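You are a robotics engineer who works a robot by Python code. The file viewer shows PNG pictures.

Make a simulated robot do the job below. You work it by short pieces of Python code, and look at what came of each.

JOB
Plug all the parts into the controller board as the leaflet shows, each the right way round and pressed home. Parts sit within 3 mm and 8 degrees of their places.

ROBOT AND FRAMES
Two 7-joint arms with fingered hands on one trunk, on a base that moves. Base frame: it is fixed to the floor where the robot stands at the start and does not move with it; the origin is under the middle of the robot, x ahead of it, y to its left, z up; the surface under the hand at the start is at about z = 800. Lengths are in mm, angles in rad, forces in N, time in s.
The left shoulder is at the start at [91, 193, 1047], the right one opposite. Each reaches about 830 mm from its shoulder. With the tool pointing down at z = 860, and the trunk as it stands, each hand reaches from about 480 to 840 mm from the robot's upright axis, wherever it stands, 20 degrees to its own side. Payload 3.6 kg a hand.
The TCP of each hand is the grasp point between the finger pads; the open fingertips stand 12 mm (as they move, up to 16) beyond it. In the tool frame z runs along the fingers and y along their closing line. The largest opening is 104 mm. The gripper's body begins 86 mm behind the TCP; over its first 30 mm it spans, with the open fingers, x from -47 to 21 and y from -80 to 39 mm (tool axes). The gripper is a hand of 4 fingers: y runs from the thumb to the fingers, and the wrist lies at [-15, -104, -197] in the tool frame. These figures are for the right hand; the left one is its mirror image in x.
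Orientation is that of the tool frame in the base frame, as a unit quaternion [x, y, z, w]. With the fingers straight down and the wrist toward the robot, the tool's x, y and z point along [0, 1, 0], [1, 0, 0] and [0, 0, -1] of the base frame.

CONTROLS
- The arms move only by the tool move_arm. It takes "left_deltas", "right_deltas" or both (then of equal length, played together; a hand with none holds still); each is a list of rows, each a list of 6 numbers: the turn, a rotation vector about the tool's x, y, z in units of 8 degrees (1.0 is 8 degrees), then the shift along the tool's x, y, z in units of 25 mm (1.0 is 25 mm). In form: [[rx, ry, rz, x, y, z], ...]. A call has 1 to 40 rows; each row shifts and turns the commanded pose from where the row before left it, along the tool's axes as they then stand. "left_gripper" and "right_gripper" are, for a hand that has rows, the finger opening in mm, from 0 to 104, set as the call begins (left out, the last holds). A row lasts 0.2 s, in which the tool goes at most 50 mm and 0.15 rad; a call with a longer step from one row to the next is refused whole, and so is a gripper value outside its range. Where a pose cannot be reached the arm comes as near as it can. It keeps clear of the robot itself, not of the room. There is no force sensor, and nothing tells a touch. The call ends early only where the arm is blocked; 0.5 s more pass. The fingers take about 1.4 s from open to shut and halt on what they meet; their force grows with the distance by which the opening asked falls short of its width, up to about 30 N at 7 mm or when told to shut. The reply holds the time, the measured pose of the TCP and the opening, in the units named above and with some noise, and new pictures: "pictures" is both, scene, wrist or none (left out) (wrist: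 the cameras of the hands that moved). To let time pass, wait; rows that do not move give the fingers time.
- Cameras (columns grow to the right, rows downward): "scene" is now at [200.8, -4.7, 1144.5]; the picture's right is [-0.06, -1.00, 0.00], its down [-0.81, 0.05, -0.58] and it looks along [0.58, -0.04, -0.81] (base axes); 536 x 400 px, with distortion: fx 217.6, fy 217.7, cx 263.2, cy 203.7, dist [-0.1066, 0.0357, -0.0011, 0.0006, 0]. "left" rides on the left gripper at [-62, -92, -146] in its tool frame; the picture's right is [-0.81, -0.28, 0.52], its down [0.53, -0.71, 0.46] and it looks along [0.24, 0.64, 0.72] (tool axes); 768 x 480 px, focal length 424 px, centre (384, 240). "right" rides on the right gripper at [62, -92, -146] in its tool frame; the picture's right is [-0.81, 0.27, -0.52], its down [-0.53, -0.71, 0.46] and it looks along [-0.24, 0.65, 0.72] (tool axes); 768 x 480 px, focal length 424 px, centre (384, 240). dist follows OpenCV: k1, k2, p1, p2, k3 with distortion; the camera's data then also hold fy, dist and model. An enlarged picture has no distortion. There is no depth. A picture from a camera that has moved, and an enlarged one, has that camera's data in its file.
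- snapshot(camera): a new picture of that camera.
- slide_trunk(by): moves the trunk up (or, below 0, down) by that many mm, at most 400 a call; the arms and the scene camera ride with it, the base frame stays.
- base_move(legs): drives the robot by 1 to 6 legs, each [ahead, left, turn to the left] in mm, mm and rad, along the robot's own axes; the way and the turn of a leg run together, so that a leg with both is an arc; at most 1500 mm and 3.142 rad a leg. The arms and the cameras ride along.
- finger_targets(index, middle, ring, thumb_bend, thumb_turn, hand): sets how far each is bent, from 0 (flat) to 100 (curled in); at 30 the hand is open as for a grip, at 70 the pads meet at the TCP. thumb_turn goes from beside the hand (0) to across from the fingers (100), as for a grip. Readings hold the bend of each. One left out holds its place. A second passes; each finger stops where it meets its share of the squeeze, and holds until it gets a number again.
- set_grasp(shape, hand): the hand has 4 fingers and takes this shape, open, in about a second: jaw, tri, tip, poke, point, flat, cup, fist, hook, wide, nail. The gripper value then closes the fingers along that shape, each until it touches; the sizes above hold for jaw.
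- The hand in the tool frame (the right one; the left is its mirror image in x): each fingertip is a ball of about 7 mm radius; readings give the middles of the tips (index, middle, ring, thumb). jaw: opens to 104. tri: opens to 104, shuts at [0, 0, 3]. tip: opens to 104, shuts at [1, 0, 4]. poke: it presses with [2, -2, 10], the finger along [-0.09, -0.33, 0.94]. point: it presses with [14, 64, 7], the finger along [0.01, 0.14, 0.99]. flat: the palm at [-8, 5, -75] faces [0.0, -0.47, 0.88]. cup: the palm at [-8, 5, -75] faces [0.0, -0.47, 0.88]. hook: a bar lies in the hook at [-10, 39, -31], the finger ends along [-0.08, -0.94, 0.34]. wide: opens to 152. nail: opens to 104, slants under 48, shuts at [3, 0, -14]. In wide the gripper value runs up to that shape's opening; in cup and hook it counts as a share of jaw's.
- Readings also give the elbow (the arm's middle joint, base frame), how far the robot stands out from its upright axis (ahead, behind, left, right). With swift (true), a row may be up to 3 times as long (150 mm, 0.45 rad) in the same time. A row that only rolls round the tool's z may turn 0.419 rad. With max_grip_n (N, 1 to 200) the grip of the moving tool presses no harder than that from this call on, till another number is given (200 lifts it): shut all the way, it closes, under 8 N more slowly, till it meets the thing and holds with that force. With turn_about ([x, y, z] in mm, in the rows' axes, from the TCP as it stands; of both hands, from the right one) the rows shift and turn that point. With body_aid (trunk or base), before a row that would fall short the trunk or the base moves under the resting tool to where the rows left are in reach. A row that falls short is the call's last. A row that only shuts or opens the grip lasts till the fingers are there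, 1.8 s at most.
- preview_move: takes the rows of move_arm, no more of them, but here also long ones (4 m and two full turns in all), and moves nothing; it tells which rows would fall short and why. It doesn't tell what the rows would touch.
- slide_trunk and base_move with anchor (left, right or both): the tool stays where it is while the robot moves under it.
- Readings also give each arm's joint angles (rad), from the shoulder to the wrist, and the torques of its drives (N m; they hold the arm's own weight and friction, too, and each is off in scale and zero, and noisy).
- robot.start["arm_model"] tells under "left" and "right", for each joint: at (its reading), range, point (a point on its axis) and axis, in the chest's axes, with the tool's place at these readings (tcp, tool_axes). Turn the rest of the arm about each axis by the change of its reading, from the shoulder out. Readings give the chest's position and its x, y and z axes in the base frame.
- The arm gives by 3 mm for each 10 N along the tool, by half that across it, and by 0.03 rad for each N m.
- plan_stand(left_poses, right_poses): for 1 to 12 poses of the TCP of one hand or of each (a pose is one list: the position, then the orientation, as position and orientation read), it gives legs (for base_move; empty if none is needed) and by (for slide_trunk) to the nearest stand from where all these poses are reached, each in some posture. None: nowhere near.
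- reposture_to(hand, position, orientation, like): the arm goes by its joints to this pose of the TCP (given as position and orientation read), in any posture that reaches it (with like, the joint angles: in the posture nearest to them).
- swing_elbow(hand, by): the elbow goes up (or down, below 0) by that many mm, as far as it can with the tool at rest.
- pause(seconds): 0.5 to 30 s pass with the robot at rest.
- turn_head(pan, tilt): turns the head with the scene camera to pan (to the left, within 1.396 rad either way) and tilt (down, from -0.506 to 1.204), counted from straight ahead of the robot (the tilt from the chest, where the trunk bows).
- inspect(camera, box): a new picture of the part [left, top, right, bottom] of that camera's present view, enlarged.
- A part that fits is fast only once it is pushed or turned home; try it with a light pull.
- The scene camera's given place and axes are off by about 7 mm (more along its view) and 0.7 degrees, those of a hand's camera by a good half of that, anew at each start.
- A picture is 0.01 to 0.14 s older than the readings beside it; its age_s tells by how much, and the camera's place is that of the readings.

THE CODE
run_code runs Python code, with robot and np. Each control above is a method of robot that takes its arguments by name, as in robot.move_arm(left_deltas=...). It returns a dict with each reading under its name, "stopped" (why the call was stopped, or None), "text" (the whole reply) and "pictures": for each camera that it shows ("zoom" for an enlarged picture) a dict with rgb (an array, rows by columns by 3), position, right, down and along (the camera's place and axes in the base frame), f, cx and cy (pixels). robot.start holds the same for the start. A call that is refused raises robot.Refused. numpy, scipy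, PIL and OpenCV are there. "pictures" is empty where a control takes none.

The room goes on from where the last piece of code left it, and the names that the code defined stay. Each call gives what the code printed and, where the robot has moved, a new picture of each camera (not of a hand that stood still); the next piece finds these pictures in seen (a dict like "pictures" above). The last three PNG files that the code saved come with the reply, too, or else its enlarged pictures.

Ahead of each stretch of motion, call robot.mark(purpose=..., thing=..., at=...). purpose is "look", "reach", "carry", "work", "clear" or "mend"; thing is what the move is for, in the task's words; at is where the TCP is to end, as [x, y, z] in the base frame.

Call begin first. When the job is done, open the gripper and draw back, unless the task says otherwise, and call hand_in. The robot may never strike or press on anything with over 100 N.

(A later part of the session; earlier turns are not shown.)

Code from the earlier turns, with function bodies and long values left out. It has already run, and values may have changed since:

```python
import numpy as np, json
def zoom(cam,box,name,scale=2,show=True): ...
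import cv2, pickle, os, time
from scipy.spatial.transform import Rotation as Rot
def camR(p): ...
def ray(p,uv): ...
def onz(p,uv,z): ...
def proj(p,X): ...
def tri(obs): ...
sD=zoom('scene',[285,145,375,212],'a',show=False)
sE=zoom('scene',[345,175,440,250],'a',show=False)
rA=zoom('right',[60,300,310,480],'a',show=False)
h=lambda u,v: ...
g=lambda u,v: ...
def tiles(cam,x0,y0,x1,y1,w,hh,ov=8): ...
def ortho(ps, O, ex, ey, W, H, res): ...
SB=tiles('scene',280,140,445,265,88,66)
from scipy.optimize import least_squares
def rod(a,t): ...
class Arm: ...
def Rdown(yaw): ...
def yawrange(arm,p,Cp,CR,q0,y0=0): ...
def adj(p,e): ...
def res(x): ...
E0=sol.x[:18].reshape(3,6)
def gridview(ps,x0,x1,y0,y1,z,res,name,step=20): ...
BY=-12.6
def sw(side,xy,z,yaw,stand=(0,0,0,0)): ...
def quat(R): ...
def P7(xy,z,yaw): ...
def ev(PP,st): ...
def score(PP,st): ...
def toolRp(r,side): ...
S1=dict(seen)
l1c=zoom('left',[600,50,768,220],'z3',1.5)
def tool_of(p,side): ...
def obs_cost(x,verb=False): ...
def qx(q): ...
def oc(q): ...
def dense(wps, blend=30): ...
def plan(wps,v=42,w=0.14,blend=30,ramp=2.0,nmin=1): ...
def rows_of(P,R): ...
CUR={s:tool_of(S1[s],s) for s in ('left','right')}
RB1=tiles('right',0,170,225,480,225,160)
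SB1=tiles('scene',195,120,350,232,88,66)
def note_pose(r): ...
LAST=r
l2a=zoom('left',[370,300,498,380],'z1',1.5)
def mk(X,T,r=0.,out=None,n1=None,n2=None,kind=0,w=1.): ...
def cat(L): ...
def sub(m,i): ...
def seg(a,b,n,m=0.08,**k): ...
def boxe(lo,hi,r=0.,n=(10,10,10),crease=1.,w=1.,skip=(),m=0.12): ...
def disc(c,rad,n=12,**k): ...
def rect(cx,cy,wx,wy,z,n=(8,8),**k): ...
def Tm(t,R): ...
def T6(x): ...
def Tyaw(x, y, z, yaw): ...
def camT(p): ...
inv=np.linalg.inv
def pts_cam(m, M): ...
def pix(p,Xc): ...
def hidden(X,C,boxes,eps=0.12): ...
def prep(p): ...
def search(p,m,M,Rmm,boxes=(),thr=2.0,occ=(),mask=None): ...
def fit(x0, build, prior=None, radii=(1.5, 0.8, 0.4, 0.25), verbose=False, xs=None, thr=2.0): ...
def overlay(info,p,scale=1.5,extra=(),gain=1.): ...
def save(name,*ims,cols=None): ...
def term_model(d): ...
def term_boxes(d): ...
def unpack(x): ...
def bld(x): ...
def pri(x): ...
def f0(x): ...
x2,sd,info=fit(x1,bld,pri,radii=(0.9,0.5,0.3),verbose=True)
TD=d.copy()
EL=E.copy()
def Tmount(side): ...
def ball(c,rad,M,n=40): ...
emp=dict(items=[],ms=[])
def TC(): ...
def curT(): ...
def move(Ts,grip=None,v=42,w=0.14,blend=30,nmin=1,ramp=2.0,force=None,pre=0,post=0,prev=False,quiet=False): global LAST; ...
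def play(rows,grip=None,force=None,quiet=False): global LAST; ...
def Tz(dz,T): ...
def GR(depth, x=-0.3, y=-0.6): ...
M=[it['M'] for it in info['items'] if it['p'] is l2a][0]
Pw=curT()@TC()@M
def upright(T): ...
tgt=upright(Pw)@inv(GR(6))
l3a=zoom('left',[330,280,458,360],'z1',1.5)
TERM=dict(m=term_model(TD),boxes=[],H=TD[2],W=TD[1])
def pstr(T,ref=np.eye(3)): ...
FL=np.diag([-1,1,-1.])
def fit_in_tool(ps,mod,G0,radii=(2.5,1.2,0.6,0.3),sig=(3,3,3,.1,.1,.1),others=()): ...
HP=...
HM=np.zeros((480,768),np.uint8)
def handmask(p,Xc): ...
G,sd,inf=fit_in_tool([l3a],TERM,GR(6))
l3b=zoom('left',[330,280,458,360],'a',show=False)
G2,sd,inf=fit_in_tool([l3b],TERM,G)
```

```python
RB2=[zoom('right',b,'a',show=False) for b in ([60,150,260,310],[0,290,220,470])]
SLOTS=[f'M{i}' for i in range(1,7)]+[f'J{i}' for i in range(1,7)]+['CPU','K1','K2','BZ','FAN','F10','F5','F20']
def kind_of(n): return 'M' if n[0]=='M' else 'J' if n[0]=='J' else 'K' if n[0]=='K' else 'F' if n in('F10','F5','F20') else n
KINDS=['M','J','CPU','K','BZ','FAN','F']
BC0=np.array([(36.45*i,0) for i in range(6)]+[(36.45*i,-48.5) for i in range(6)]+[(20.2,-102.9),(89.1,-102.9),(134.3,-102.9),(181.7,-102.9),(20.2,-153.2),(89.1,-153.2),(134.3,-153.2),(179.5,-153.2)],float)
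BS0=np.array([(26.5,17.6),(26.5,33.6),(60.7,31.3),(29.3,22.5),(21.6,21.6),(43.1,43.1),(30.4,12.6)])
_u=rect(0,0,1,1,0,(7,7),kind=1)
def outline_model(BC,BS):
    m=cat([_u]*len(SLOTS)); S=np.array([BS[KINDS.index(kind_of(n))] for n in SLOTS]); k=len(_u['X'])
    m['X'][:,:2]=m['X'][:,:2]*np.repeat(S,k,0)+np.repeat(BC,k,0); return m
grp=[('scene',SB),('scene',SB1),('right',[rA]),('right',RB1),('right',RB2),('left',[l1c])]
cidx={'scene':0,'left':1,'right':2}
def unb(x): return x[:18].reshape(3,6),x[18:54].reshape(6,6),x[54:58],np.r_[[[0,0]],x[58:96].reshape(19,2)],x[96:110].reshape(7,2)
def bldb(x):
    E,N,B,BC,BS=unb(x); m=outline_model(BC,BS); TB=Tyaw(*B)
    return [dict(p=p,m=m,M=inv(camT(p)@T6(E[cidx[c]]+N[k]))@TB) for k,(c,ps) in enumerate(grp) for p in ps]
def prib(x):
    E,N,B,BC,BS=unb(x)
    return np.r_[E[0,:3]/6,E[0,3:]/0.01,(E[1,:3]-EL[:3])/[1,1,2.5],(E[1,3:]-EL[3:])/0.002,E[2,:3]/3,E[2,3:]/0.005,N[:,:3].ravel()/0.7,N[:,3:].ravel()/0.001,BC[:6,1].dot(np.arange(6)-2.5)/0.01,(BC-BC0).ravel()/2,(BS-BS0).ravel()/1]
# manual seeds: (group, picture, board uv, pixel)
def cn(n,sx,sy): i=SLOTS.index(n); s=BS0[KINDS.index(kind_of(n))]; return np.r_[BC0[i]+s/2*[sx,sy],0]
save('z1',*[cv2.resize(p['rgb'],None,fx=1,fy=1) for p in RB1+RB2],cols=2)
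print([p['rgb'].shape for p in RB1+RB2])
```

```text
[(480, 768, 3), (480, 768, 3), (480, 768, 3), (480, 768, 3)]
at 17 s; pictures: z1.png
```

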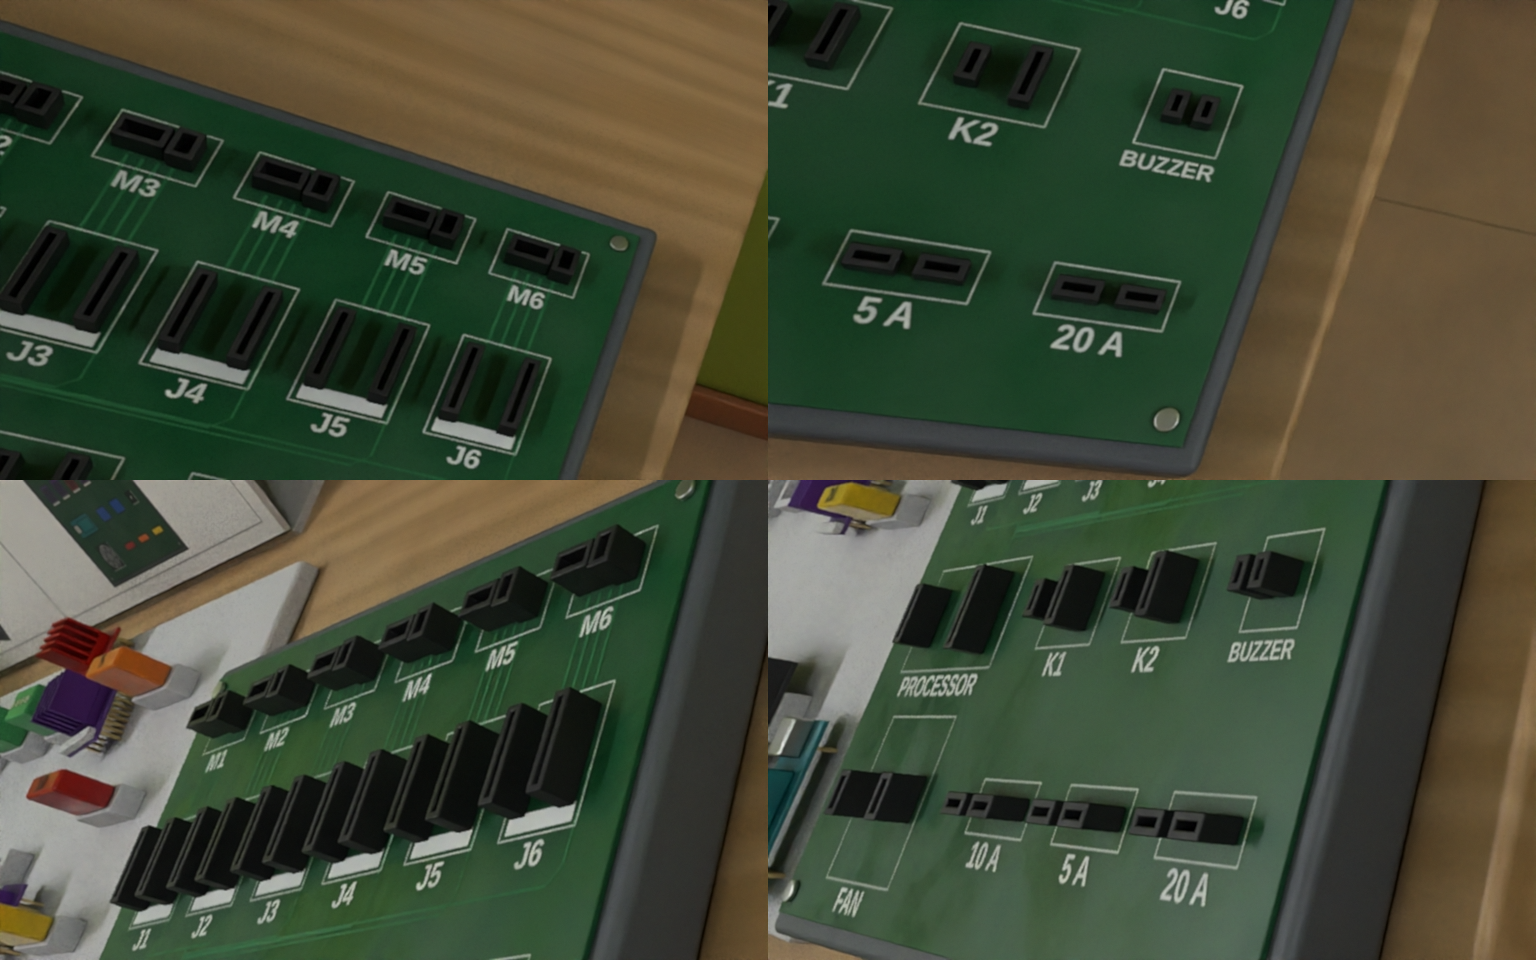

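```python
seeds=[(0,sD,cn('J3',-1,1),h(650,322)),(0,sD,cn('J1',-1,-1),h(220,413)),(0,sD,cn('CPU',-1,1),h(230,517)),(0,sE,cn('F20',1,-1),h(859,647)),(0,sE,cn('J6',-1,1),h(541,44)),
(1,SB1[1],cn('BZ',-1,1),(246,240)),(1,SB1[1],cn('J6',-1,1),(178,136)),(1,SB1[2],cn('FAN',-1,-1),(226,275)),(1,SB1[2],cn('CPU',-1,1),(140,70)),(1,SB1[3],cn('F20',1,-1),(396,86)),
(2,rA,cn('J3',-1,1),g(561,488)),(2,rA,cn('J1',-1,-1),g(139,401)),(2,rA,cn('M4',-1,1),g(819,435)),(2,rA,cn('M1',-1,1),g(447,128)),
(3,RB1[0],cn('M3',-1,-1),(93,157)),(3,RB1[0],cn('J6',1,1),(550,358)),(3,RB1[1],cn('F20',1,-1),(1163-768,330)),(3,RB1[1],cn('K2',-1,-1),(920-768,103)),
(4,RB2[0],cn('M6',1,1),(657,47)),(4,RB2[0],cn('J6',1,1),(614,201)),(4,RB2[1],cn('FAN',-1,-1),(827-768,398)),(4,RB2[1],cn('F20',1,-1),(1241-768,387)),(4,RB2[1],cn('CPU',1,1),(1032-768,77)),
(5,l1c,cn('M1',-1,1),g(599,517)),(5,l1c,cn('J1',1,-1),g(1071,595)),(5,l1c,cn('M4',-1,1),g(1005,140)),(5,l1c,cn('J1',-1,-1),g(957,695))]
print(len(SB1))
xb0=np.r_[E0[0],EL,E0[2],np.zeros(36),535.5,-126,830.6,BY,BC0[1:].ravel(),BS0.ravel()]
def fb(y):
    x=np.r_[y,xb0[58:]]; E,N,B,BC,BS=unb(x); out=[]
    for k,p,X,uv in seeds:
        M=inv(camT(p)@T6(E[cidx[grp[k][0]]]+N[k]))@Tyaw(*B); out+=list(pix(p,(M@np.r_[X,1])[None,:3])[0]-uv)
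    return np.r_[out,prib(x)]
s=least_squares(fb,xb0[:58],x_scale='jac',loss='soft_l1'); print(s.fun[:2*len(seeds)].round(1))
t=time.time(); xb,sd,infb=fit(np.r_[s.x,xb0[58:]],bldb,prib,radii=(1.2,0.6,0.3),verbose=True); print(time.time()-t)
E,N,B,BC,BS=unb(xb); print(E[:,:3],np.degrees(E[:,3:]),'\n',N[:,:3],np.degrees(N[:,3:]),'\n',B,sd[54:58]); print(dict(zip(SLOTS,BC.round(2).tolist())),BS)
save('z1',*[overlay(infb,p,1) for p in RB1+RB2],cols=2)
```

```text
4
[ 0.4 -0.4 -0.3  0.4  0.4 -0.7 -0.2  1.  -0.1 -0.  -1.   0.1 -0.9  0.9 -0.1  0.2  0.4 -0.1  1.4 -1.8  0.5 -0.2  0.5  2.  -0.7 -0.9 -0.1 -0.1 -0.5 -0.6  0.7
  0.2 -0.6  0.3  0.3  0.1 -0.1 -0.4  0.8  0.8  0.1 -0.2 -1.2 -0.5  0.   0.4  0.9 -1.3 -0.1 -0.4 -0.7  0.9  0.3  0.8]
1.2 [178, 119, 151, 170, 71, 109, 228, 169, 102, 91, 253, 217, 123, 145, 198, 127] 0.53
0.6 [181, 120, 150, 170, 71, 108, 234, 174, 101, 89, 255, 222, 125, 139, 191, 124] 0.31
0.3 [181, 120, 150, 171, 71, 109, 234, 176, 101, 89, 256, 224, 125, 140, 192, 125] 0.28
5.056368112564087
[[ 1.33  1.24 -3.28]
 [-0.69 -0.09  4.25]
 [-0.23  0.77  1.83]] [[-0.36 -0.4  -0.14]
 [ 0.19 -0.   -0.21]
 [ 0.01 -0.08  0.27]] 
 [[-0.09 -0.07 -0.13]
 [ 0.1   0.09  0.09]
 [ 0.88  0.33  1.12]
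 [-0.08  0.   -1.21]
 [-0.8  -0.29  0.18]
 [ 0.81  0.41  0.23]] [[-0.03  0.02  0.02]
 [ 0.02 -0.02 -0.02]
 [ 0.03  0.03 -0.03]
 [-0.03 -0.    0.03]
 [-0.   -0.03  0.01]
 [-0.    0.01 -0.  ]] 
 [ 537.11 -127.56  825.48  -12.6 ] [1.22 0.68 0.84 0.07]
{'M1': [0.0, 0.0], 'M2': [36.58, -0.0], 'M3': [73.39, -0.01], 'M4': [110.08, -0.01], 'M5': [146.89, -0.0], 'M6': [183.59, -0.0], 'J1': [0.01, -48.64], 'J2': [36.57, -48.65], 'J3': [73.38, -48.64], 'J4': [110.04, -48.65], 'J5': [146.88, -48.65], 'J6': [183.6, -48.64], 'CPU': [20.35, -103.25], 'K1': [89.82, -103.26], 'K2': [135.47, -103.26], 'BZ': [183.11, -103.26], 'FAN': [20.33, -153.87], 'F10': [89.81, -153.88], 'F5': [135.47, -153.87], 'F20': [181.12, -153.87]} [[26.54 17.43]
 [26.54 33.67]
 [61.28 31.47]
 [29.53 22.56]
 [21.59 21.6 ]
 [43.41 43.41]
 [30.51 12.65]]
at 17 s; pictures: z1.png
```

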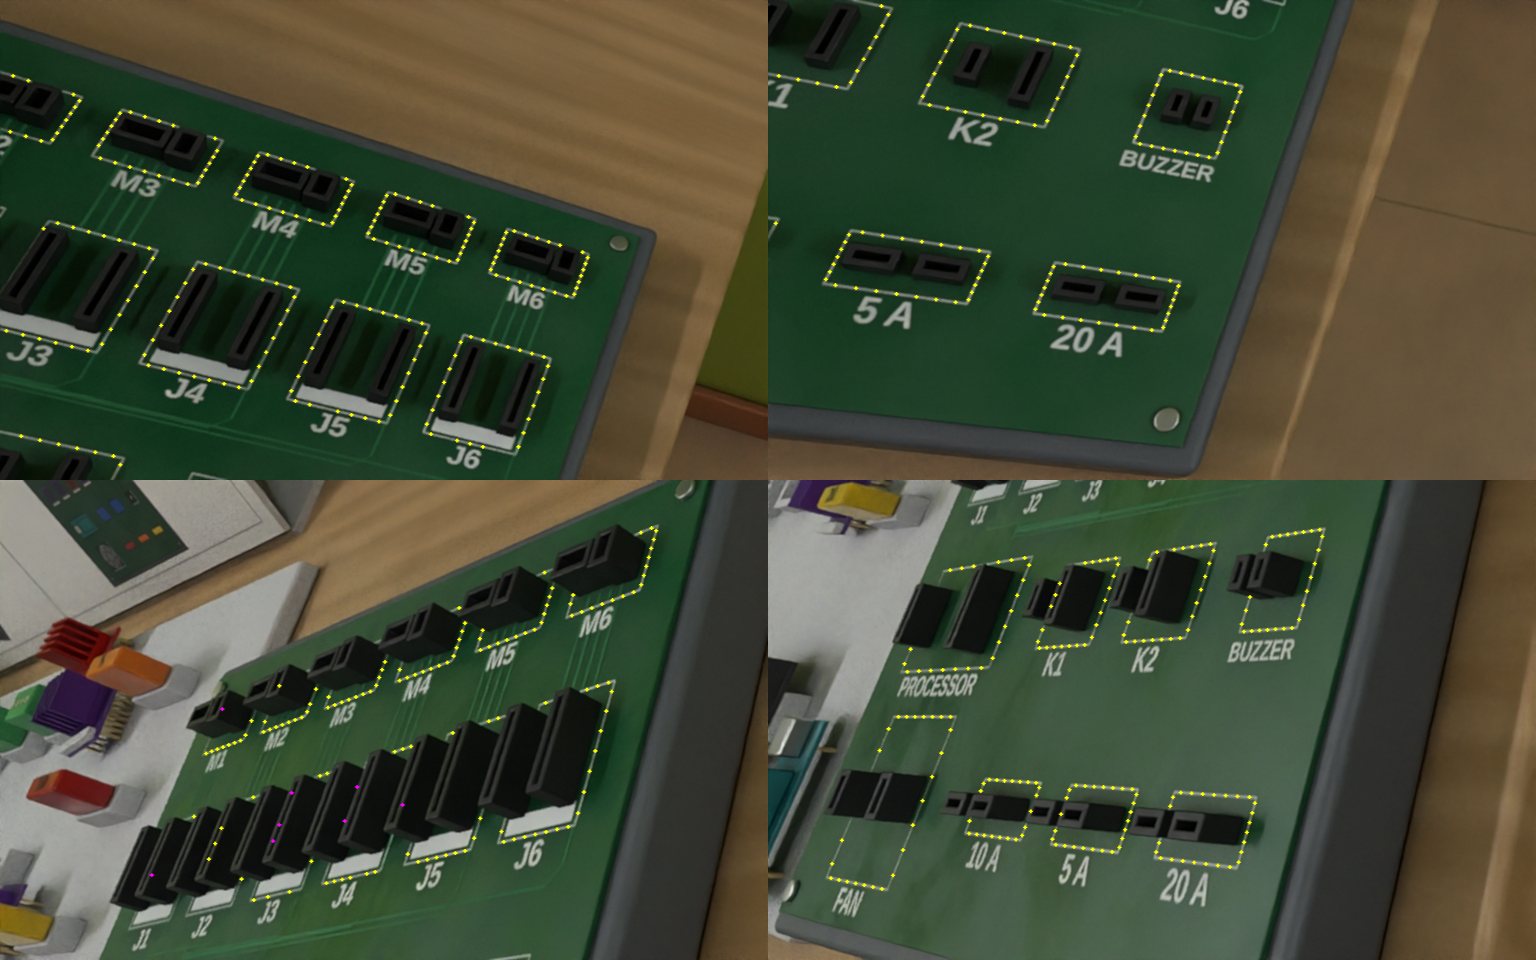

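```python
CB={id(it['p']):it['M'] for it in infb['items']}   # board -> camera
def asb(p,M=None):
    Mi=inv(CB[id(p)] if M is None else M); q=dict(p); q['position']=Mi[:3,3]; q['right'],q['down'],q['along']=Mi[:3,:3].T; q['cx']=p['cx']-.5; q['cy']=p['cy']-.5; return q
def sockview(ps,n,z,res=0.1,W=50,Hh=36):
    c=BC[SLOTS.index(n)]; im=ortho([asb(p) for p in ps],[c[0]-W/2,c[1]+Hh/2,z],[1,0,0],[0,-1,0],W,Hh,res)
    im=(255*(im/255.)**0.55).astype(np.uint8).copy()
    for a in range(-20,21,5):
        for b in range(-15,16,5): cv2.circle(im,(int((a+W/2)/res),int((Hh/2-b)/res)),2 if (a,b)!=(0,0) else 4,(255,0,255),-1)
    return im
save('z1',*[sockview(SB+SB1[:0],n,8) for n in ('M3','J3','CPU','K2','BZ','FAN','F5')],sockview(RB1,'M3',8),sockview([l1c],'M3',8),cols=3)
```

```text
at 17 s; pictures: z1.png
```

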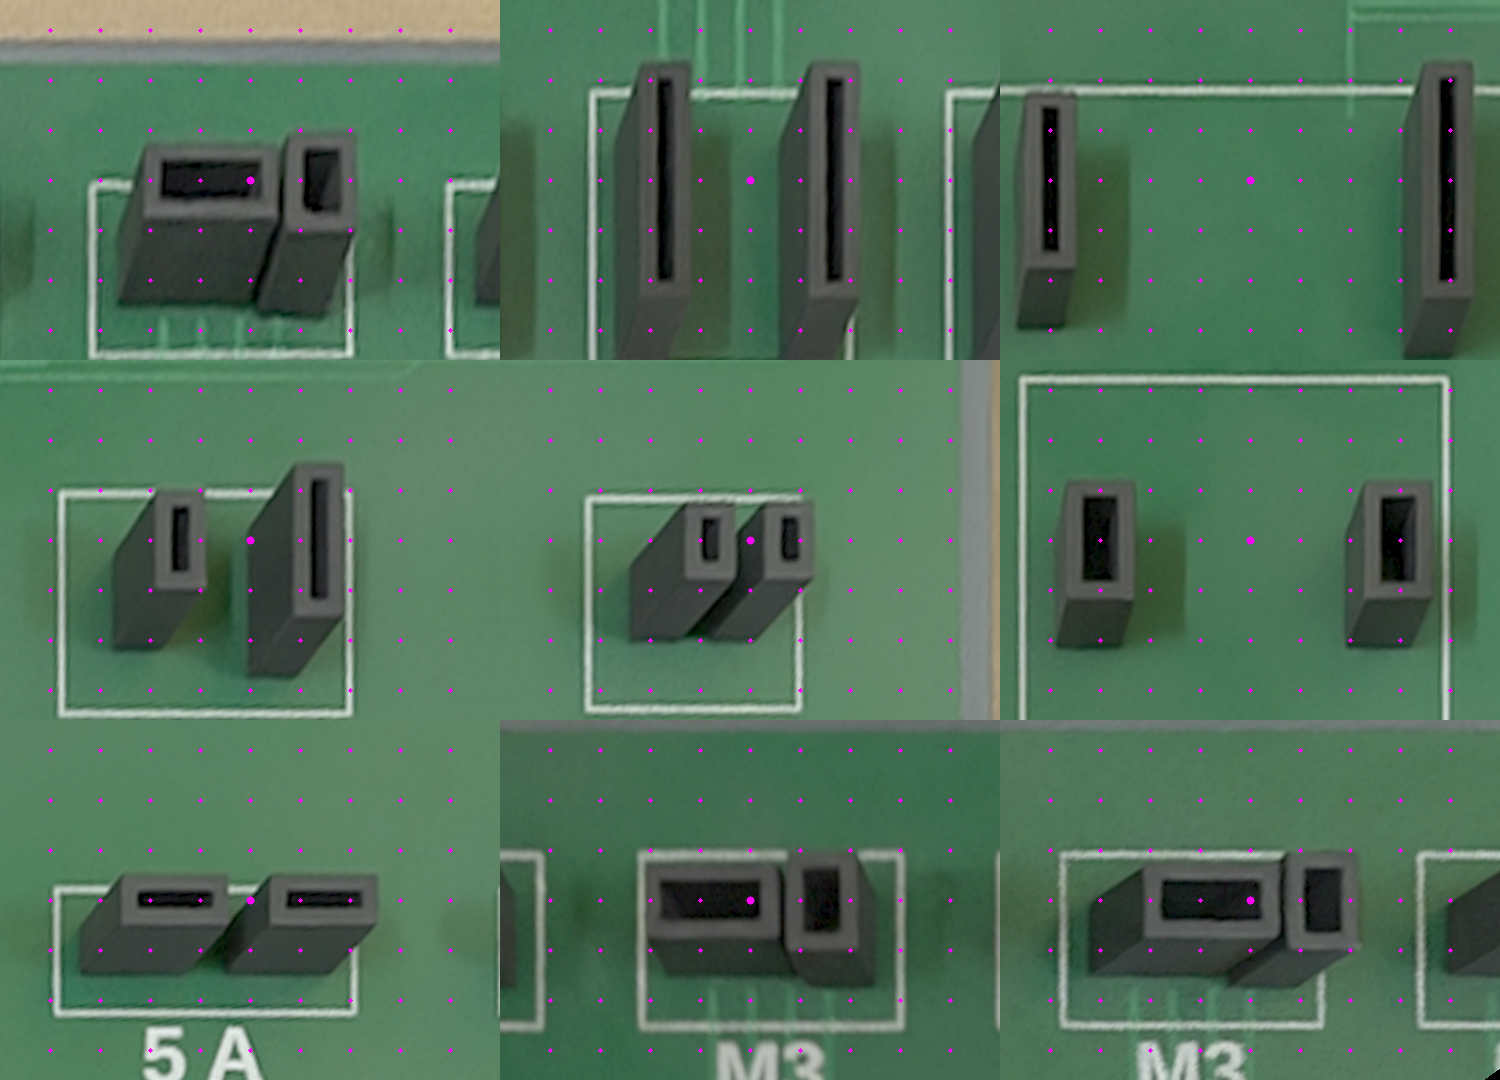

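```python
SK0=np.array([[-3.9,10,3.9,7.2,3.7,6.3],[-8.45,1.7,20.5,8.45,1.7,20.5],[-19.9,1.7,14.5,19.9,1.7,20.5],[-6.9,1.7,6.6,6.9,1.7,12],[-4,1.8,4.4,4,1.8,4.4],[-14.9,3.5,8.5,14.9,3.5,8.5],[-7.45,7.5,1.7,7.45,7.5,1.7]])
_r=rect(0,0,1,1,0,(4,4),m=0.2); _k=len(_r['X'])
def sock_model(SC,SK,wall,hz,names=SLOTS,outer=True):
    C=[];S=[]
    for n in names:
        c=SC[SLOTS.index(n)]; k=SK[KINDS.index(kind_of(n))]
        for cx,wx,wy in (k[:3],k[3:]):
            C.append([c[0]+cx,c[1]]); S.append([wx,wy])
            if outer: C.append([c[0]+cx,c[1]]); S.append([wx+2*wall,wy+2*wall])
    m=cat([_r]*len(C)); m['X'][:,:2]=m['X'][:,:2]*np.repeat(S,_k,0)+np.repeat(C,_k,0); m['X'][:,2]=hz; return m
def uns(x):
    SK=x[:42].reshape(7,6).copy(); return np.array(BC)+x[44:84].reshape(20,2),SK,x[42],x[43]
PS=SB+SB1+[rA]+RB1+RB2+[l1c]
def blds(x):
    m=sock_model(*uns(x)); return [dict(p=p,m=m,M=CB[id(p)]) for p in PS]
def pris(x):
    SK=x[:42].reshape(7,6); return np.r_[(SK-SK0).ravel()/0.5,(SK[1:,0]+SK[1:,3])/0.01,x[44:]/0.3,x[44:56:2].mean()/0.02]
xs_,sd,infs=fit(np.r_[SK0.ravel(),1.6,8.05,np.zeros(40)],blds,pris,radii=(0.45,0.3),verbose=True)
SC,SK,WALL,HZ=uns(xs_); print(SK,WALL,HZ); print(dict(zip(SLOTS,SC.round(2).tolist())))
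```

```text
0.45 [587, 519, 437, 528, 150, 324, 734, 681, 245, 248, 563, 558, 286, 755, 506, 368] 0.58
0.3 [589, 520, 438, 528, 151, 324, 732, 680, 246, 248, 566, 558, 286, 753, 505, 368] 0.54
[[ -4.    10.01   4.12   7.12   3.66   6.45]
 [ -8.44   1.71  20.36   8.44   1.71  20.35]
 [-19.84   1.72  14.41  19.84   1.68  20.28]
 [ -6.93   1.73   6.45   6.93   1.73  11.98]
 [ -3.95   1.72   4.46   3.95   1.72   4.45]
 [-14.9    3.52   8.53  14.9    3.5    8.54]
 [ -7.44   7.44   1.78   7.44   7.46   1.76]] 1.6830082148783363 8.06056663289731
{'M1': [-0.06, -0.06], 'M2': [36.69, -0.05], 'M3': [73.42, -0.04], 'M4': [110.12, -0.06], 'M5': [146.82, -0.08], 'M6': [183.54, -0.09], 'J1': [-0.1, -48.62], 'J2': [36.62, -48.64], 'J3': [73.34, -48.65], 'J4': [110.08, -48.65], 'J5': [146.78, -48.68], 'J6': [183.51, -48.65], 'CPU': [20.23, -103.2], 'K1': [89.73, -103.21], 'K2': [135.38, -103.22], 'BZ': [183.03, -103.23], 'FAN': [20.22, -153.79], 'F10': [89.69, -153.8], 'F5': [135.4, -153.83], 'F20': [181.04, -153.81]}
at 17 s; pictures: none, as the robot has not moved
```

```python
OUT=outline_model(BC,BS)
TB=upright(camT(l1c)@T6(EL)@CB[id(l1c)]); print(pstr(TB))
def seatT(n,top,flip=False):
    c=SC[SLOTS.index(n)]; return Tm([c[0],c[1],top],np.diag([-1,-1,1.]) if flip else np.eye(3))
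G=G2
hov=TB@seatT('M1',HZ+16.06+8+7)@inv(G); print(pstr(hov))
c=curT(); up=Tz(58,c); mid=hov.copy(); mid[2,3]=up[2,3]+5
pth=[(up,28),(mid,28),hov]
if move(pth,prev=True):
    robot.mark(purpose='carry',thing='first green terminal block to M1',at=hov[:3,3].round(1).tolist())
    move(pth,v=45)
lh=zoom('left',[330,280,458,360],'z1',1.3)
```

```text
[ 537.47 -126.65  829.66] rot [  -0.     -0.   -102.59]
[ 538.16 -127.27  865.04] rot [134.8  117.29   0.61]
15 every row is in reach
t 20.8 rows 15 stop None pos [537.5, -127.5, 863.4] camtool [ 537.66 -128.15  864.08] w 10.0 tips [-1.4, 11.4, 4.1] [-2.8, -10.7, 3.3] tq [14.79, -0.09, 6.18, 1.18, -1.21, 0.17, 0.2]
at 21 s; pictures: scene, left, z1.png
```

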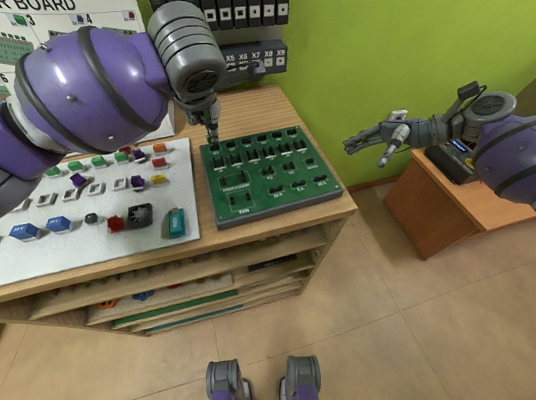

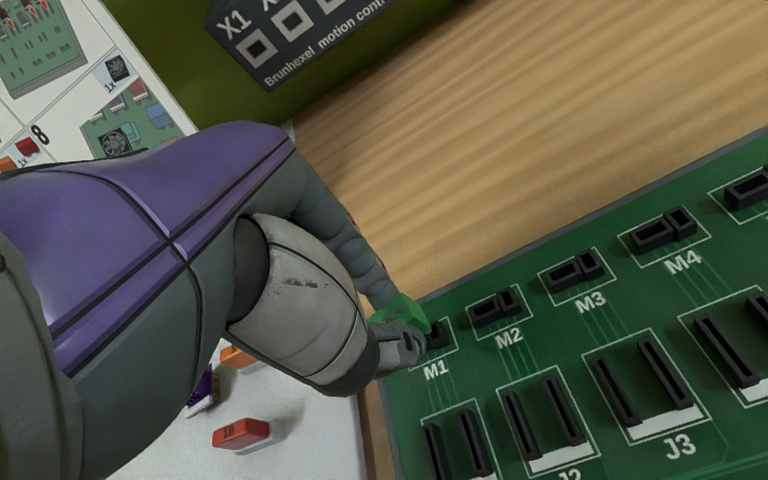

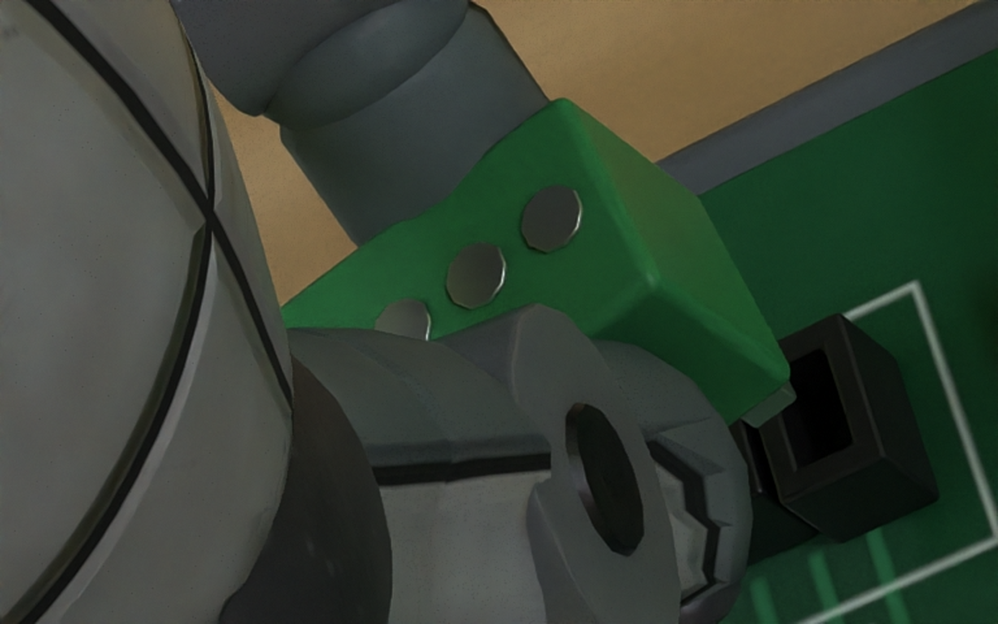

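```python
def board_model(skip=()):
    return cat([OUT,sock_model(SC,SK,WALL,HZ,[n for n in SLOTS if n not in skip])])
def sock_boxes():
    L=[]
    for n in SLOTS:
        c=SC[SLOTS.index(n)]; k=SK[KINDS.index(kind_of(n))]
        for cx,wx,wy in (k[:3],k[3:]): L.append(([c[0]+cx-wx/2-WALL,c[1]-wy/2-WALL,0.],[c[0]+cx+wx/2+WALL,c[1]+wy/2+WALL,HZ]))
    return L
SBX=sock_boxes(); DONE={}
def fit_board(ps,M0,radii=(3,1.5,0.6,0.3),mask=None,sig=(3,3,3,.02,.02,.02),c=(90,-50,0)):
    Tc=Tm(c,np.eye(3)); Tci=inv(Tc); ob=SBX+[b for n,bx in DONE.items() for b in bx]
    x=np.zeros(6)
    for m,rad in ((OUT,radii[:-1]),(board_model(DONE),radii[-1:])):
        if not len(rad): continue
        b=lambda x:[dict(p=p,m=m,M=M0@Tc@T6(x)@Tci,boxes=ob,mask=mask) for p in ps]
        x,sd,info=fit(x,b,lambda x:x/np.array(sig),radii=rad,xs=np.array([1,1,1,.01,.01,.01]))
    return M0@Tc@T6(x)@Tci,sd,info
lw=zoom('left',[384,200,768,480],'a',show=False)
ML,sd,inf=fit_board([lw,lh],inv(curT()@TC())@TB,mask=handmask); print(sd,inf['rms'],inf['n'],pstr(curT()@TC()@ML))
MR=CB[id(RB2[0])]; MS=CB[id(SB1[0])]
def box_at(cam,M,X,w,hh):
    P={'scene':S1['scene'],'right':S1['right'],'left':S1['left']}[cam]; Xc=(M@np.r_[X,1])[:3]
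    q=dict(P); q['position']=np.zeros(3); q['right'],q['down'],q['along']=np.eye(3); u,v=proj(q,Xc)[0]; H,W=P['rgb'].shape[:2]
    u=np.clip(u-w/2,0,W-w); v=np.clip(v-hh/2,0,H-hh); return [int(u),int(v),int(u)+w,int(v)+hh]
rz=zoom('right',box_at('right',MR,[0,0,20],128,80),'a',show=False)
sz=zoom('scene',box_at('scene',MS,[0,0,20],88,66),'a',show=False)
save('z1',overlay(inf,lw,1.3)); save('z2',overlay(emp,rz,1.5,gain=1.4)); save('z3',overlay(emp,sz,2,gain=1.4))
```

```text
[0.01 0.02 0.05 0.   0.   0.  ] 0.6406473056076394 [649, 45] [ 537.84 -130.07  828.67] rot [  -0.07    0.17 -102.48]
at 21 s; pictures: z1.png, z2.png, z3.png
```

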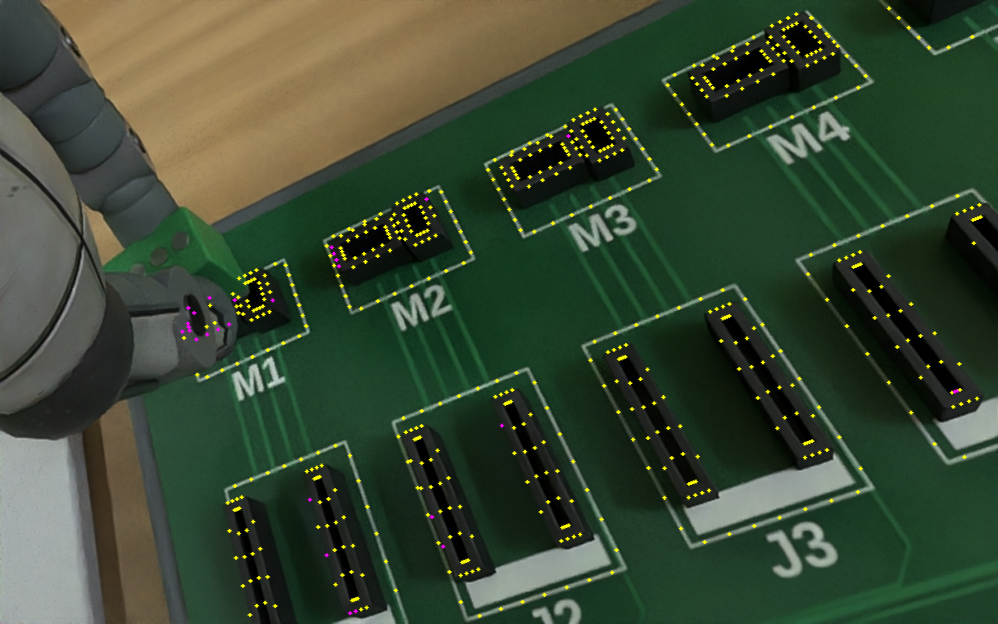

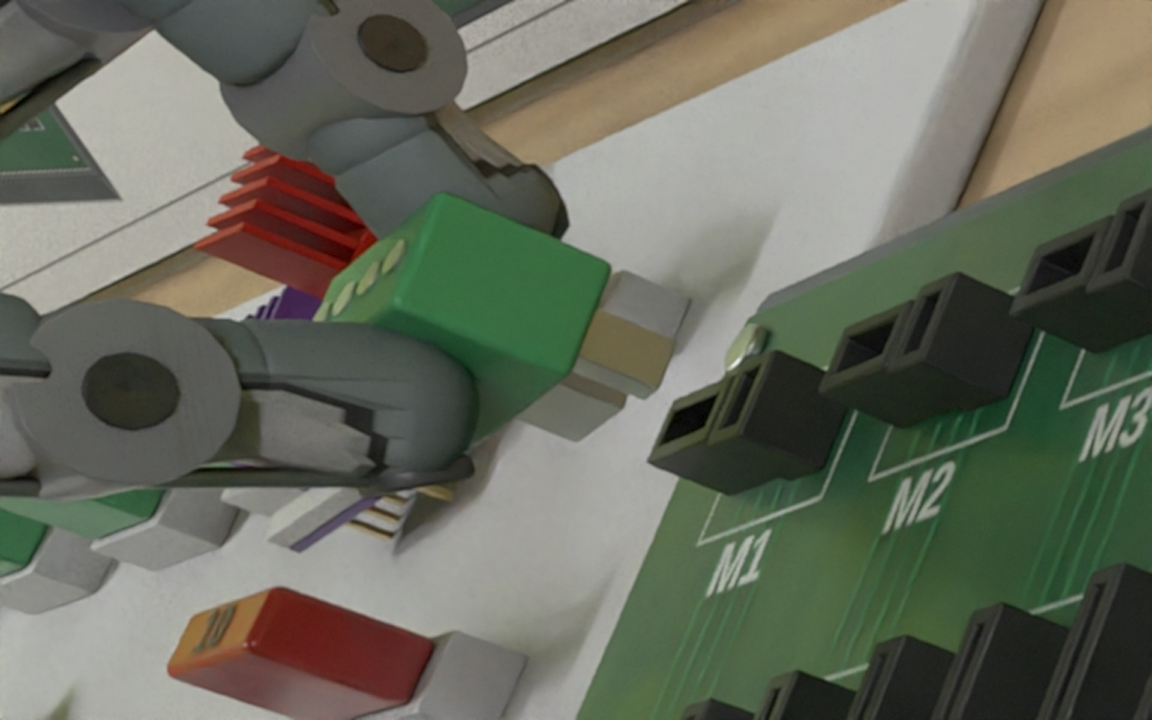

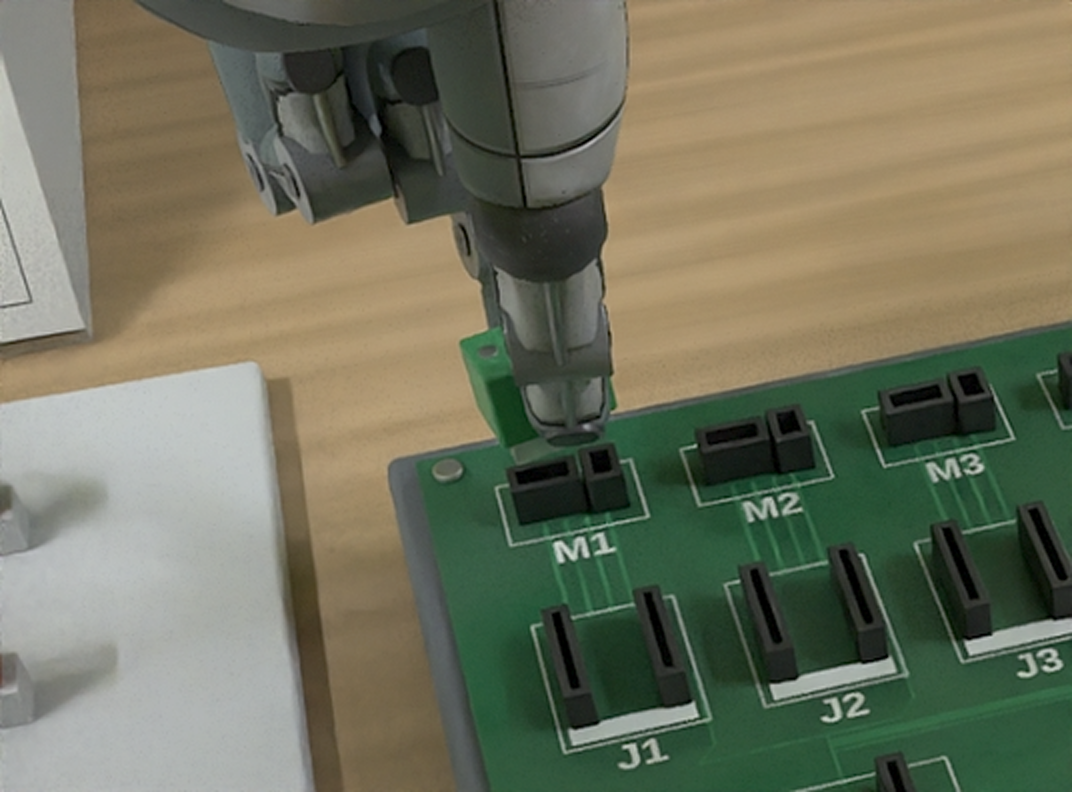

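```python
def inliers(info,tol=0.1):
    s=0
    for it,(idx,q,n,wt) in zip(info['items'],info['ms']):
        if len(idx)==0: continue
        Xc=pts_cam(sub(it['m'],idx),it['M'])[0]; e=((pix(it['p'],Xc)-q)*n).sum(1)/np.hypot(0.7,tol*it['p']['f']/Xc[:,2]); s+=(wt*np.exp(-e*e/2)).sum()
    return s
def fit_part(views,mod,P0,starts=((0,)*6,),radii=(2.0,1.0,0.5,0.3),sig=(3,3,3,.15,.15,.2),occ=True):
    # views: list of (picture, board->camera, mask)
    ob=SBX+[b for n,bx in DONE.items() for b in bx]
    def b(x):
        P=P0@T6(x); return [dict(p=p,m=mod['m'],M=M@P,boxes=mod['boxes'],mask=mk_,occ=[(inv(M),ob)] if occ else []) for p,M,mk_ in views]
    R=[]
    for s in starts:
        x,sd,info=fit(np.array(s,float),b,lambda x:x/np.array(sig),radii=radii,xs=np.array([1,1,1,.05,.05,.05])); R.append((inliers(info),x,sd,info))
    R.sort(key=lambda a:-a[0]); sc,x,sd,info=R[0]; info['scores']=[round(a[0],1) for a in R]
    return P0@T6(x),sd,info
MR,sd,infR=fit_board([rz]+RB2,MR,radii=(0.8,0.4,0.3)); print(sd,infR['rms'],infR['n'],pstr(inv(MR)),pstr(inv(CB[id(RB2[0])])))
P0=inv(ML)@inv(TC())@G; print(pstr(P0))
st=[(dx,0,0,0,0,np.radians(a)) for dx in (0,2) for a in (0,6,12)]
t=time.time(); P,sd,inf=fit_part([(lh,ML,handmask),(rz,MR,None)],TERM,P0,st); print(time.time()-t,pstr(P),sd[:3],np.degrees(sd[3:]),inf['n'],inf['scores'])
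print('in tool',pstr(TC()@ML@P,FL))
save('z1',overlay(inf,lh,1.3,gain=1.4)); save('z2',overlay(inf,rz,1.5,gain=1.4))
```

```text
[0.03 0.01 0.01 0.   0.   0.  ] 0.8015942470204024 [275, 886, 691] [ 419.17 -154.51  138.23] rot [-146.59    3.61   46.73] [ 419.2  -154.69  138.14] rot [-146.55    3.63   46.74]
[-2.39 -1.56 39.15] rot [-0.09  0.04 -0.02]
0.6136500835418701 [-0.7  -1.74 39.05] rot [-0.1  -1.3  11.01] [0.02 0.02 0.01] [0.15 0.08 0.14] [61, 89] [np.float64(111.2), np.float64(111.1), np.float64(111.0), np.float64(110.7), np.float64(110.3), np.float64(110.3)]
in tool [-1.12 -1.07 -3.66] rot [-1.29 -0.71  6.41]
at 21 s; pictures: z1.png, z2.png
```

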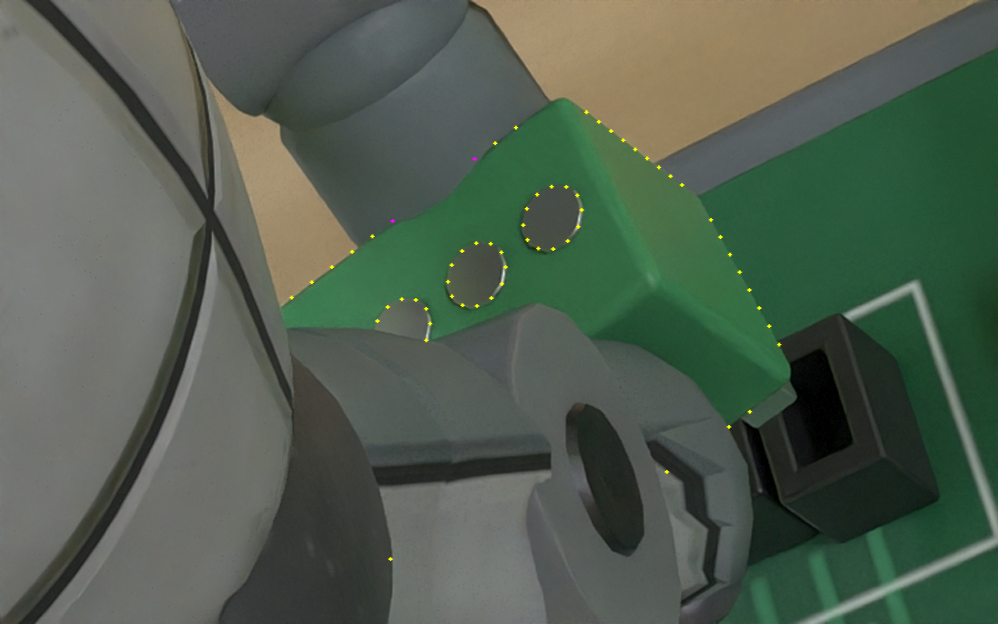

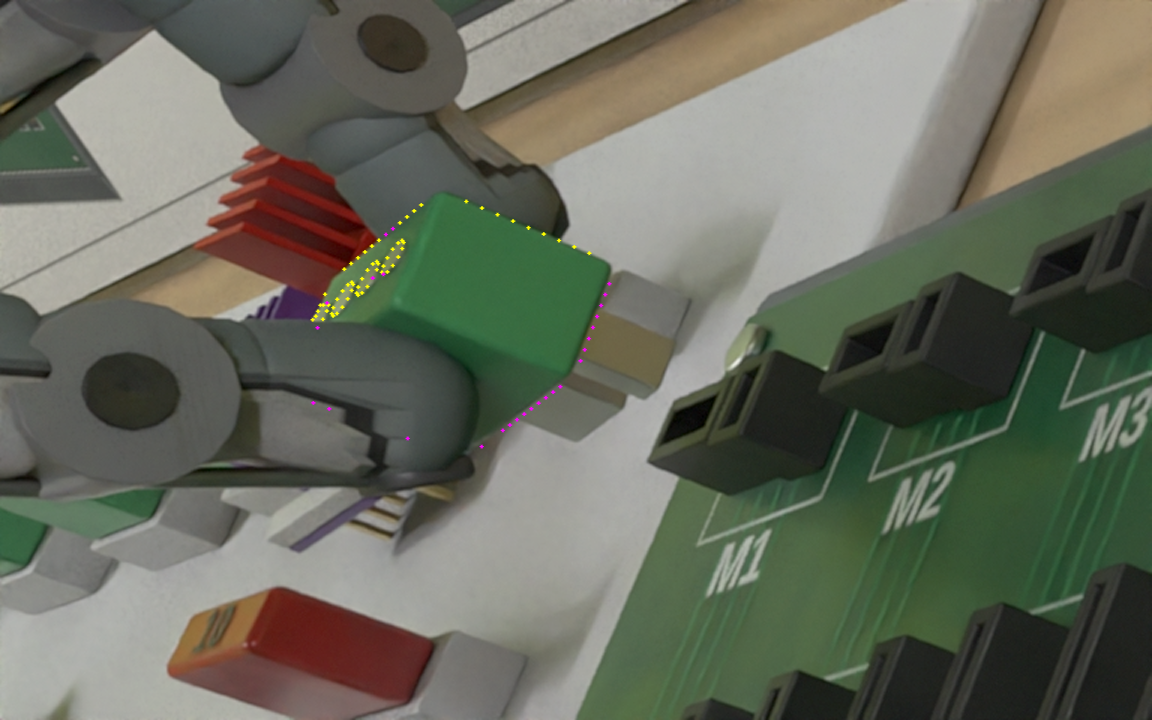

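```python
def pins_model(kind,z0,ln,cl,n=(4,4,5),w=1.,r=0.):
    k=SK[KINDS.index(kind)]; ms=[];bx=[]
    for cx,wx,wy in (k[:3],k[3:]):
        lo=[cx-wx/2+cl,-wy/2+cl,z0-ln]; hi=[cx+wx/2-cl,wy/2-cl,z0]; ms.append(boxe(lo,hi,r,n=n,w=w,crease=0)); bx.append((lo,hi))
    return ms,bx
def term_full(d):
    ms,bx=pins_model('M',-d[2],d[7],d[8],r=0.2)
    return dict(m=cat([term_model(d[:7])]+ms),boxes=bx+term_boxes(d),H=d[2],W=d[1],pin=d[7])
d0=np.r_[TD,7,0.35]
def b(x):
    mod=term_full(x[6:]); Pp=P@T6(x); return [dict(p=p,m=mod['m'],M=M@Pp,boxes=mod['boxes'],mask=k) for p,M,k in [(lh,ML,handmask),(rz,MR,None)]]
x,sd,inf=fit(np.r_[np.zeros(6),d0],b,lambda x:(x[6:]-d0)/[.08,.08,.3,.2,.02,.05,.1,1,.2],radii=(0.8,0.5,0.3),verbose=True)
print(x[6:],sd[6:]); P=P@T6(x); print(pstr(P)); TD9=x[6:].copy(); TERM=term_full(TD9)
save('z1',overlay(inf,lh,1.0,gain=1.4),overlay(inf,rz,1.0,gain=1.4))
```

```text
0.8 [74, 119] 1.31
0.5 [77, 122] 1.03
0.3 [71, 120] 0.75
[22.72 13.73 15.82  0.9   5.16  1.83  0.36  7.99  0.27] [0.05 0.07 0.05 0.1  0.01 0.01 0.04 0.04 0.02]
[-0.7  -1.72 39.07] rot [-0.45 -1.38 10.85]
at 21 s; pictures: z1.png
```

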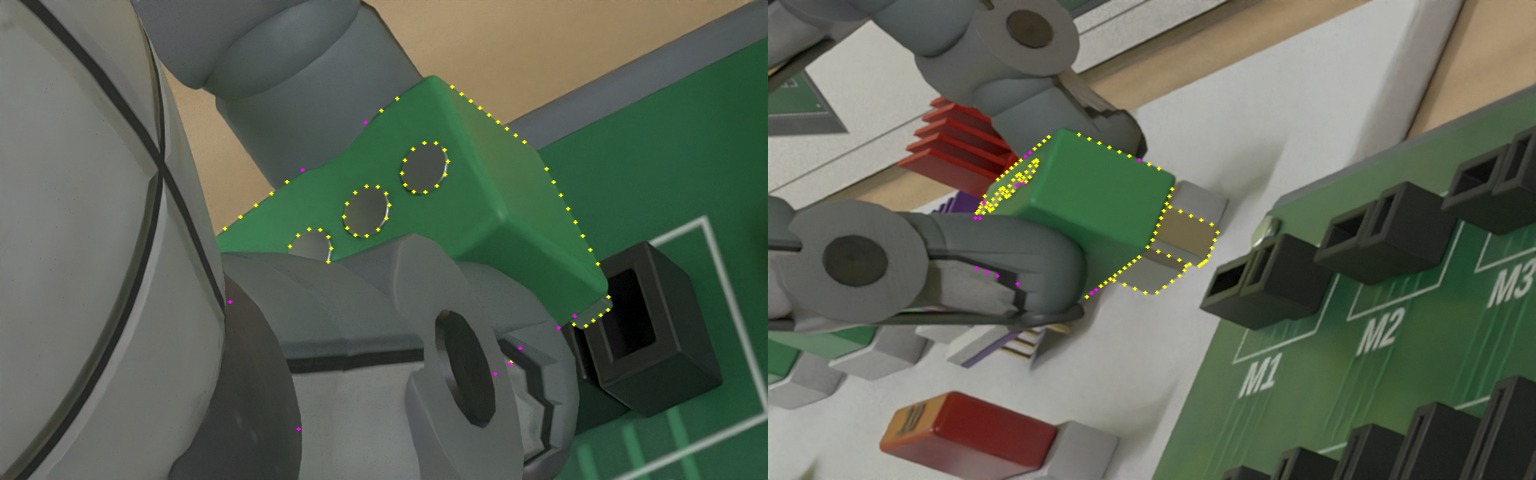

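```python
ST=dict(ML=ML,MR=MR,P=P,G=TC()@ML@P,TB=curT()@TC()@ML); HIST=[]
def report(P,mod,slot,flip=False):
    c=SC[SLOTS.index(slot)]; k=SK[KINDS.index(kind_of(slot))]; z=-mod['H']-mod['pin']; out=[]
    for cx in (k[0],k[3]):
        X=(P@[cx,0,z,1])[:3]; out.append((X-[c[0]+cx,c[1],HZ]).round(2).tolist())
    print(' pin tips vs slots',out,'rot',np.degrees(Rot.from_matrix(P[:3,:3]).as_rotvec()).round(2)); return np.array(out)
def measure(mod,slot,starts=((0,)*6,),lbox=(330,280,458,360),wbox=(384,200,768,480),inhand=True,show=True,radii=(2.0,1.0,0.5,0.3),rw=128,name='z1',P0=None):
    lh=zoom('left',lbox,'a',show=False); lw=zoom('left',wbox,'a',show=False)
    ML,sd,iL=fit_board([lw,lh],inv(curT()@TC())@ST['TB'],mask=handmask)
    if P0 is None: P0=inv(ML)@inv(TC())@ST['G'] if inhand else ST['P']
    c=(P0@[0,0,-mod['H']/2-4,1])[:3]; rz=zoom('right',box_at('right',ST['MR'],c,rw,int(rw*0.625)),'a',show=False)
    MR,sd,iR=fit_board([rz],ST['MR'],radii=(0.8,0.4,0.3),sig=(.1,.1,.1,.0005,.0005,.0005))
    P,sd,inf=fit_part([(lh,ML,handmask),(rz,MR,None)],mod,P0,starts,radii=radii)
    ST.update(ML=ML,MR=MR,P=P,G=TC()@ML@P,TB=curT()@TC()@ML,lh=lh,lw=lw,rz=rz,iL=iL,iR=iR,inf=inf)
    HIST.append(dict(T=curT(),ML=ML,P=P,cam=camT(lh),rd=Tm(*toolRp(LAST,'left')[::-1]),slot=slot))
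    print(' boardL n',iL['n'],round(iL['rms'],2),'boardR',iR['n'],round(iR['rms'],2),'part n',inf['n'],round(inf['rms'],2),'inl',[float(a) for a in inf['scores']],'| in tool',pstr(ST['G'],FL),'| tool in board',pstr(inv(TC()@ML),FL))
    e=report(P,mod,slot)
    if show: save(name,overlay(inf,lh,1.0,gain=1.4),overlay(inf,rz,1.0,gain=1.4))
    return e
def tool_for(mod,slot,gap,off=(0,0)):
    Pt=seatT(slot,HZ+mod['H']+mod['pin']+gap); Pt[:2,3]+=off
    Tb=inv(TC()@ST['ML']); return curT()@inv(Tb)@Pt@inv(ST['P'])@Tb
tg=tool_for(TERM,'M1',1.5); robot.mark(purpose='carry',thing='first green terminal block to M1',at=tg[:3,3].round(1).tolist())
move([tg],v=5,w=0.07,post=1)
e=measure(TERM,'M1')
```

```text
t 22.1 rows 6 stop None pos [538.5, -126.8, 858.5] camtool [ 539.44 -129.03  858.57] w 9.9 tips [-1.4, 11.4, 4.1] [-1.1, -11.4, 3.3] tq [14.48, 0.96, 6.48, 0.46, -1.12, 0.25, 0.08]
 boardL n [569, 39] 0.64 boardR [241] 0.87 part n [70, 121] 0.64 inl [161.8] | in tool [-0.53 -0.93 -3.68] rot [-1.85 -0.37  4.34] | tool in board [-1.44  1.86 29.4 ] rot [-1.66  0.75  6.13]
 pin tips vs slots [[-1.08, 0.87, 1.2], [-1.08, 0.53, 1.12]] rot [-0.18  0.42 -1.78]
at 22 s; pictures: scene, left, z1.png
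```

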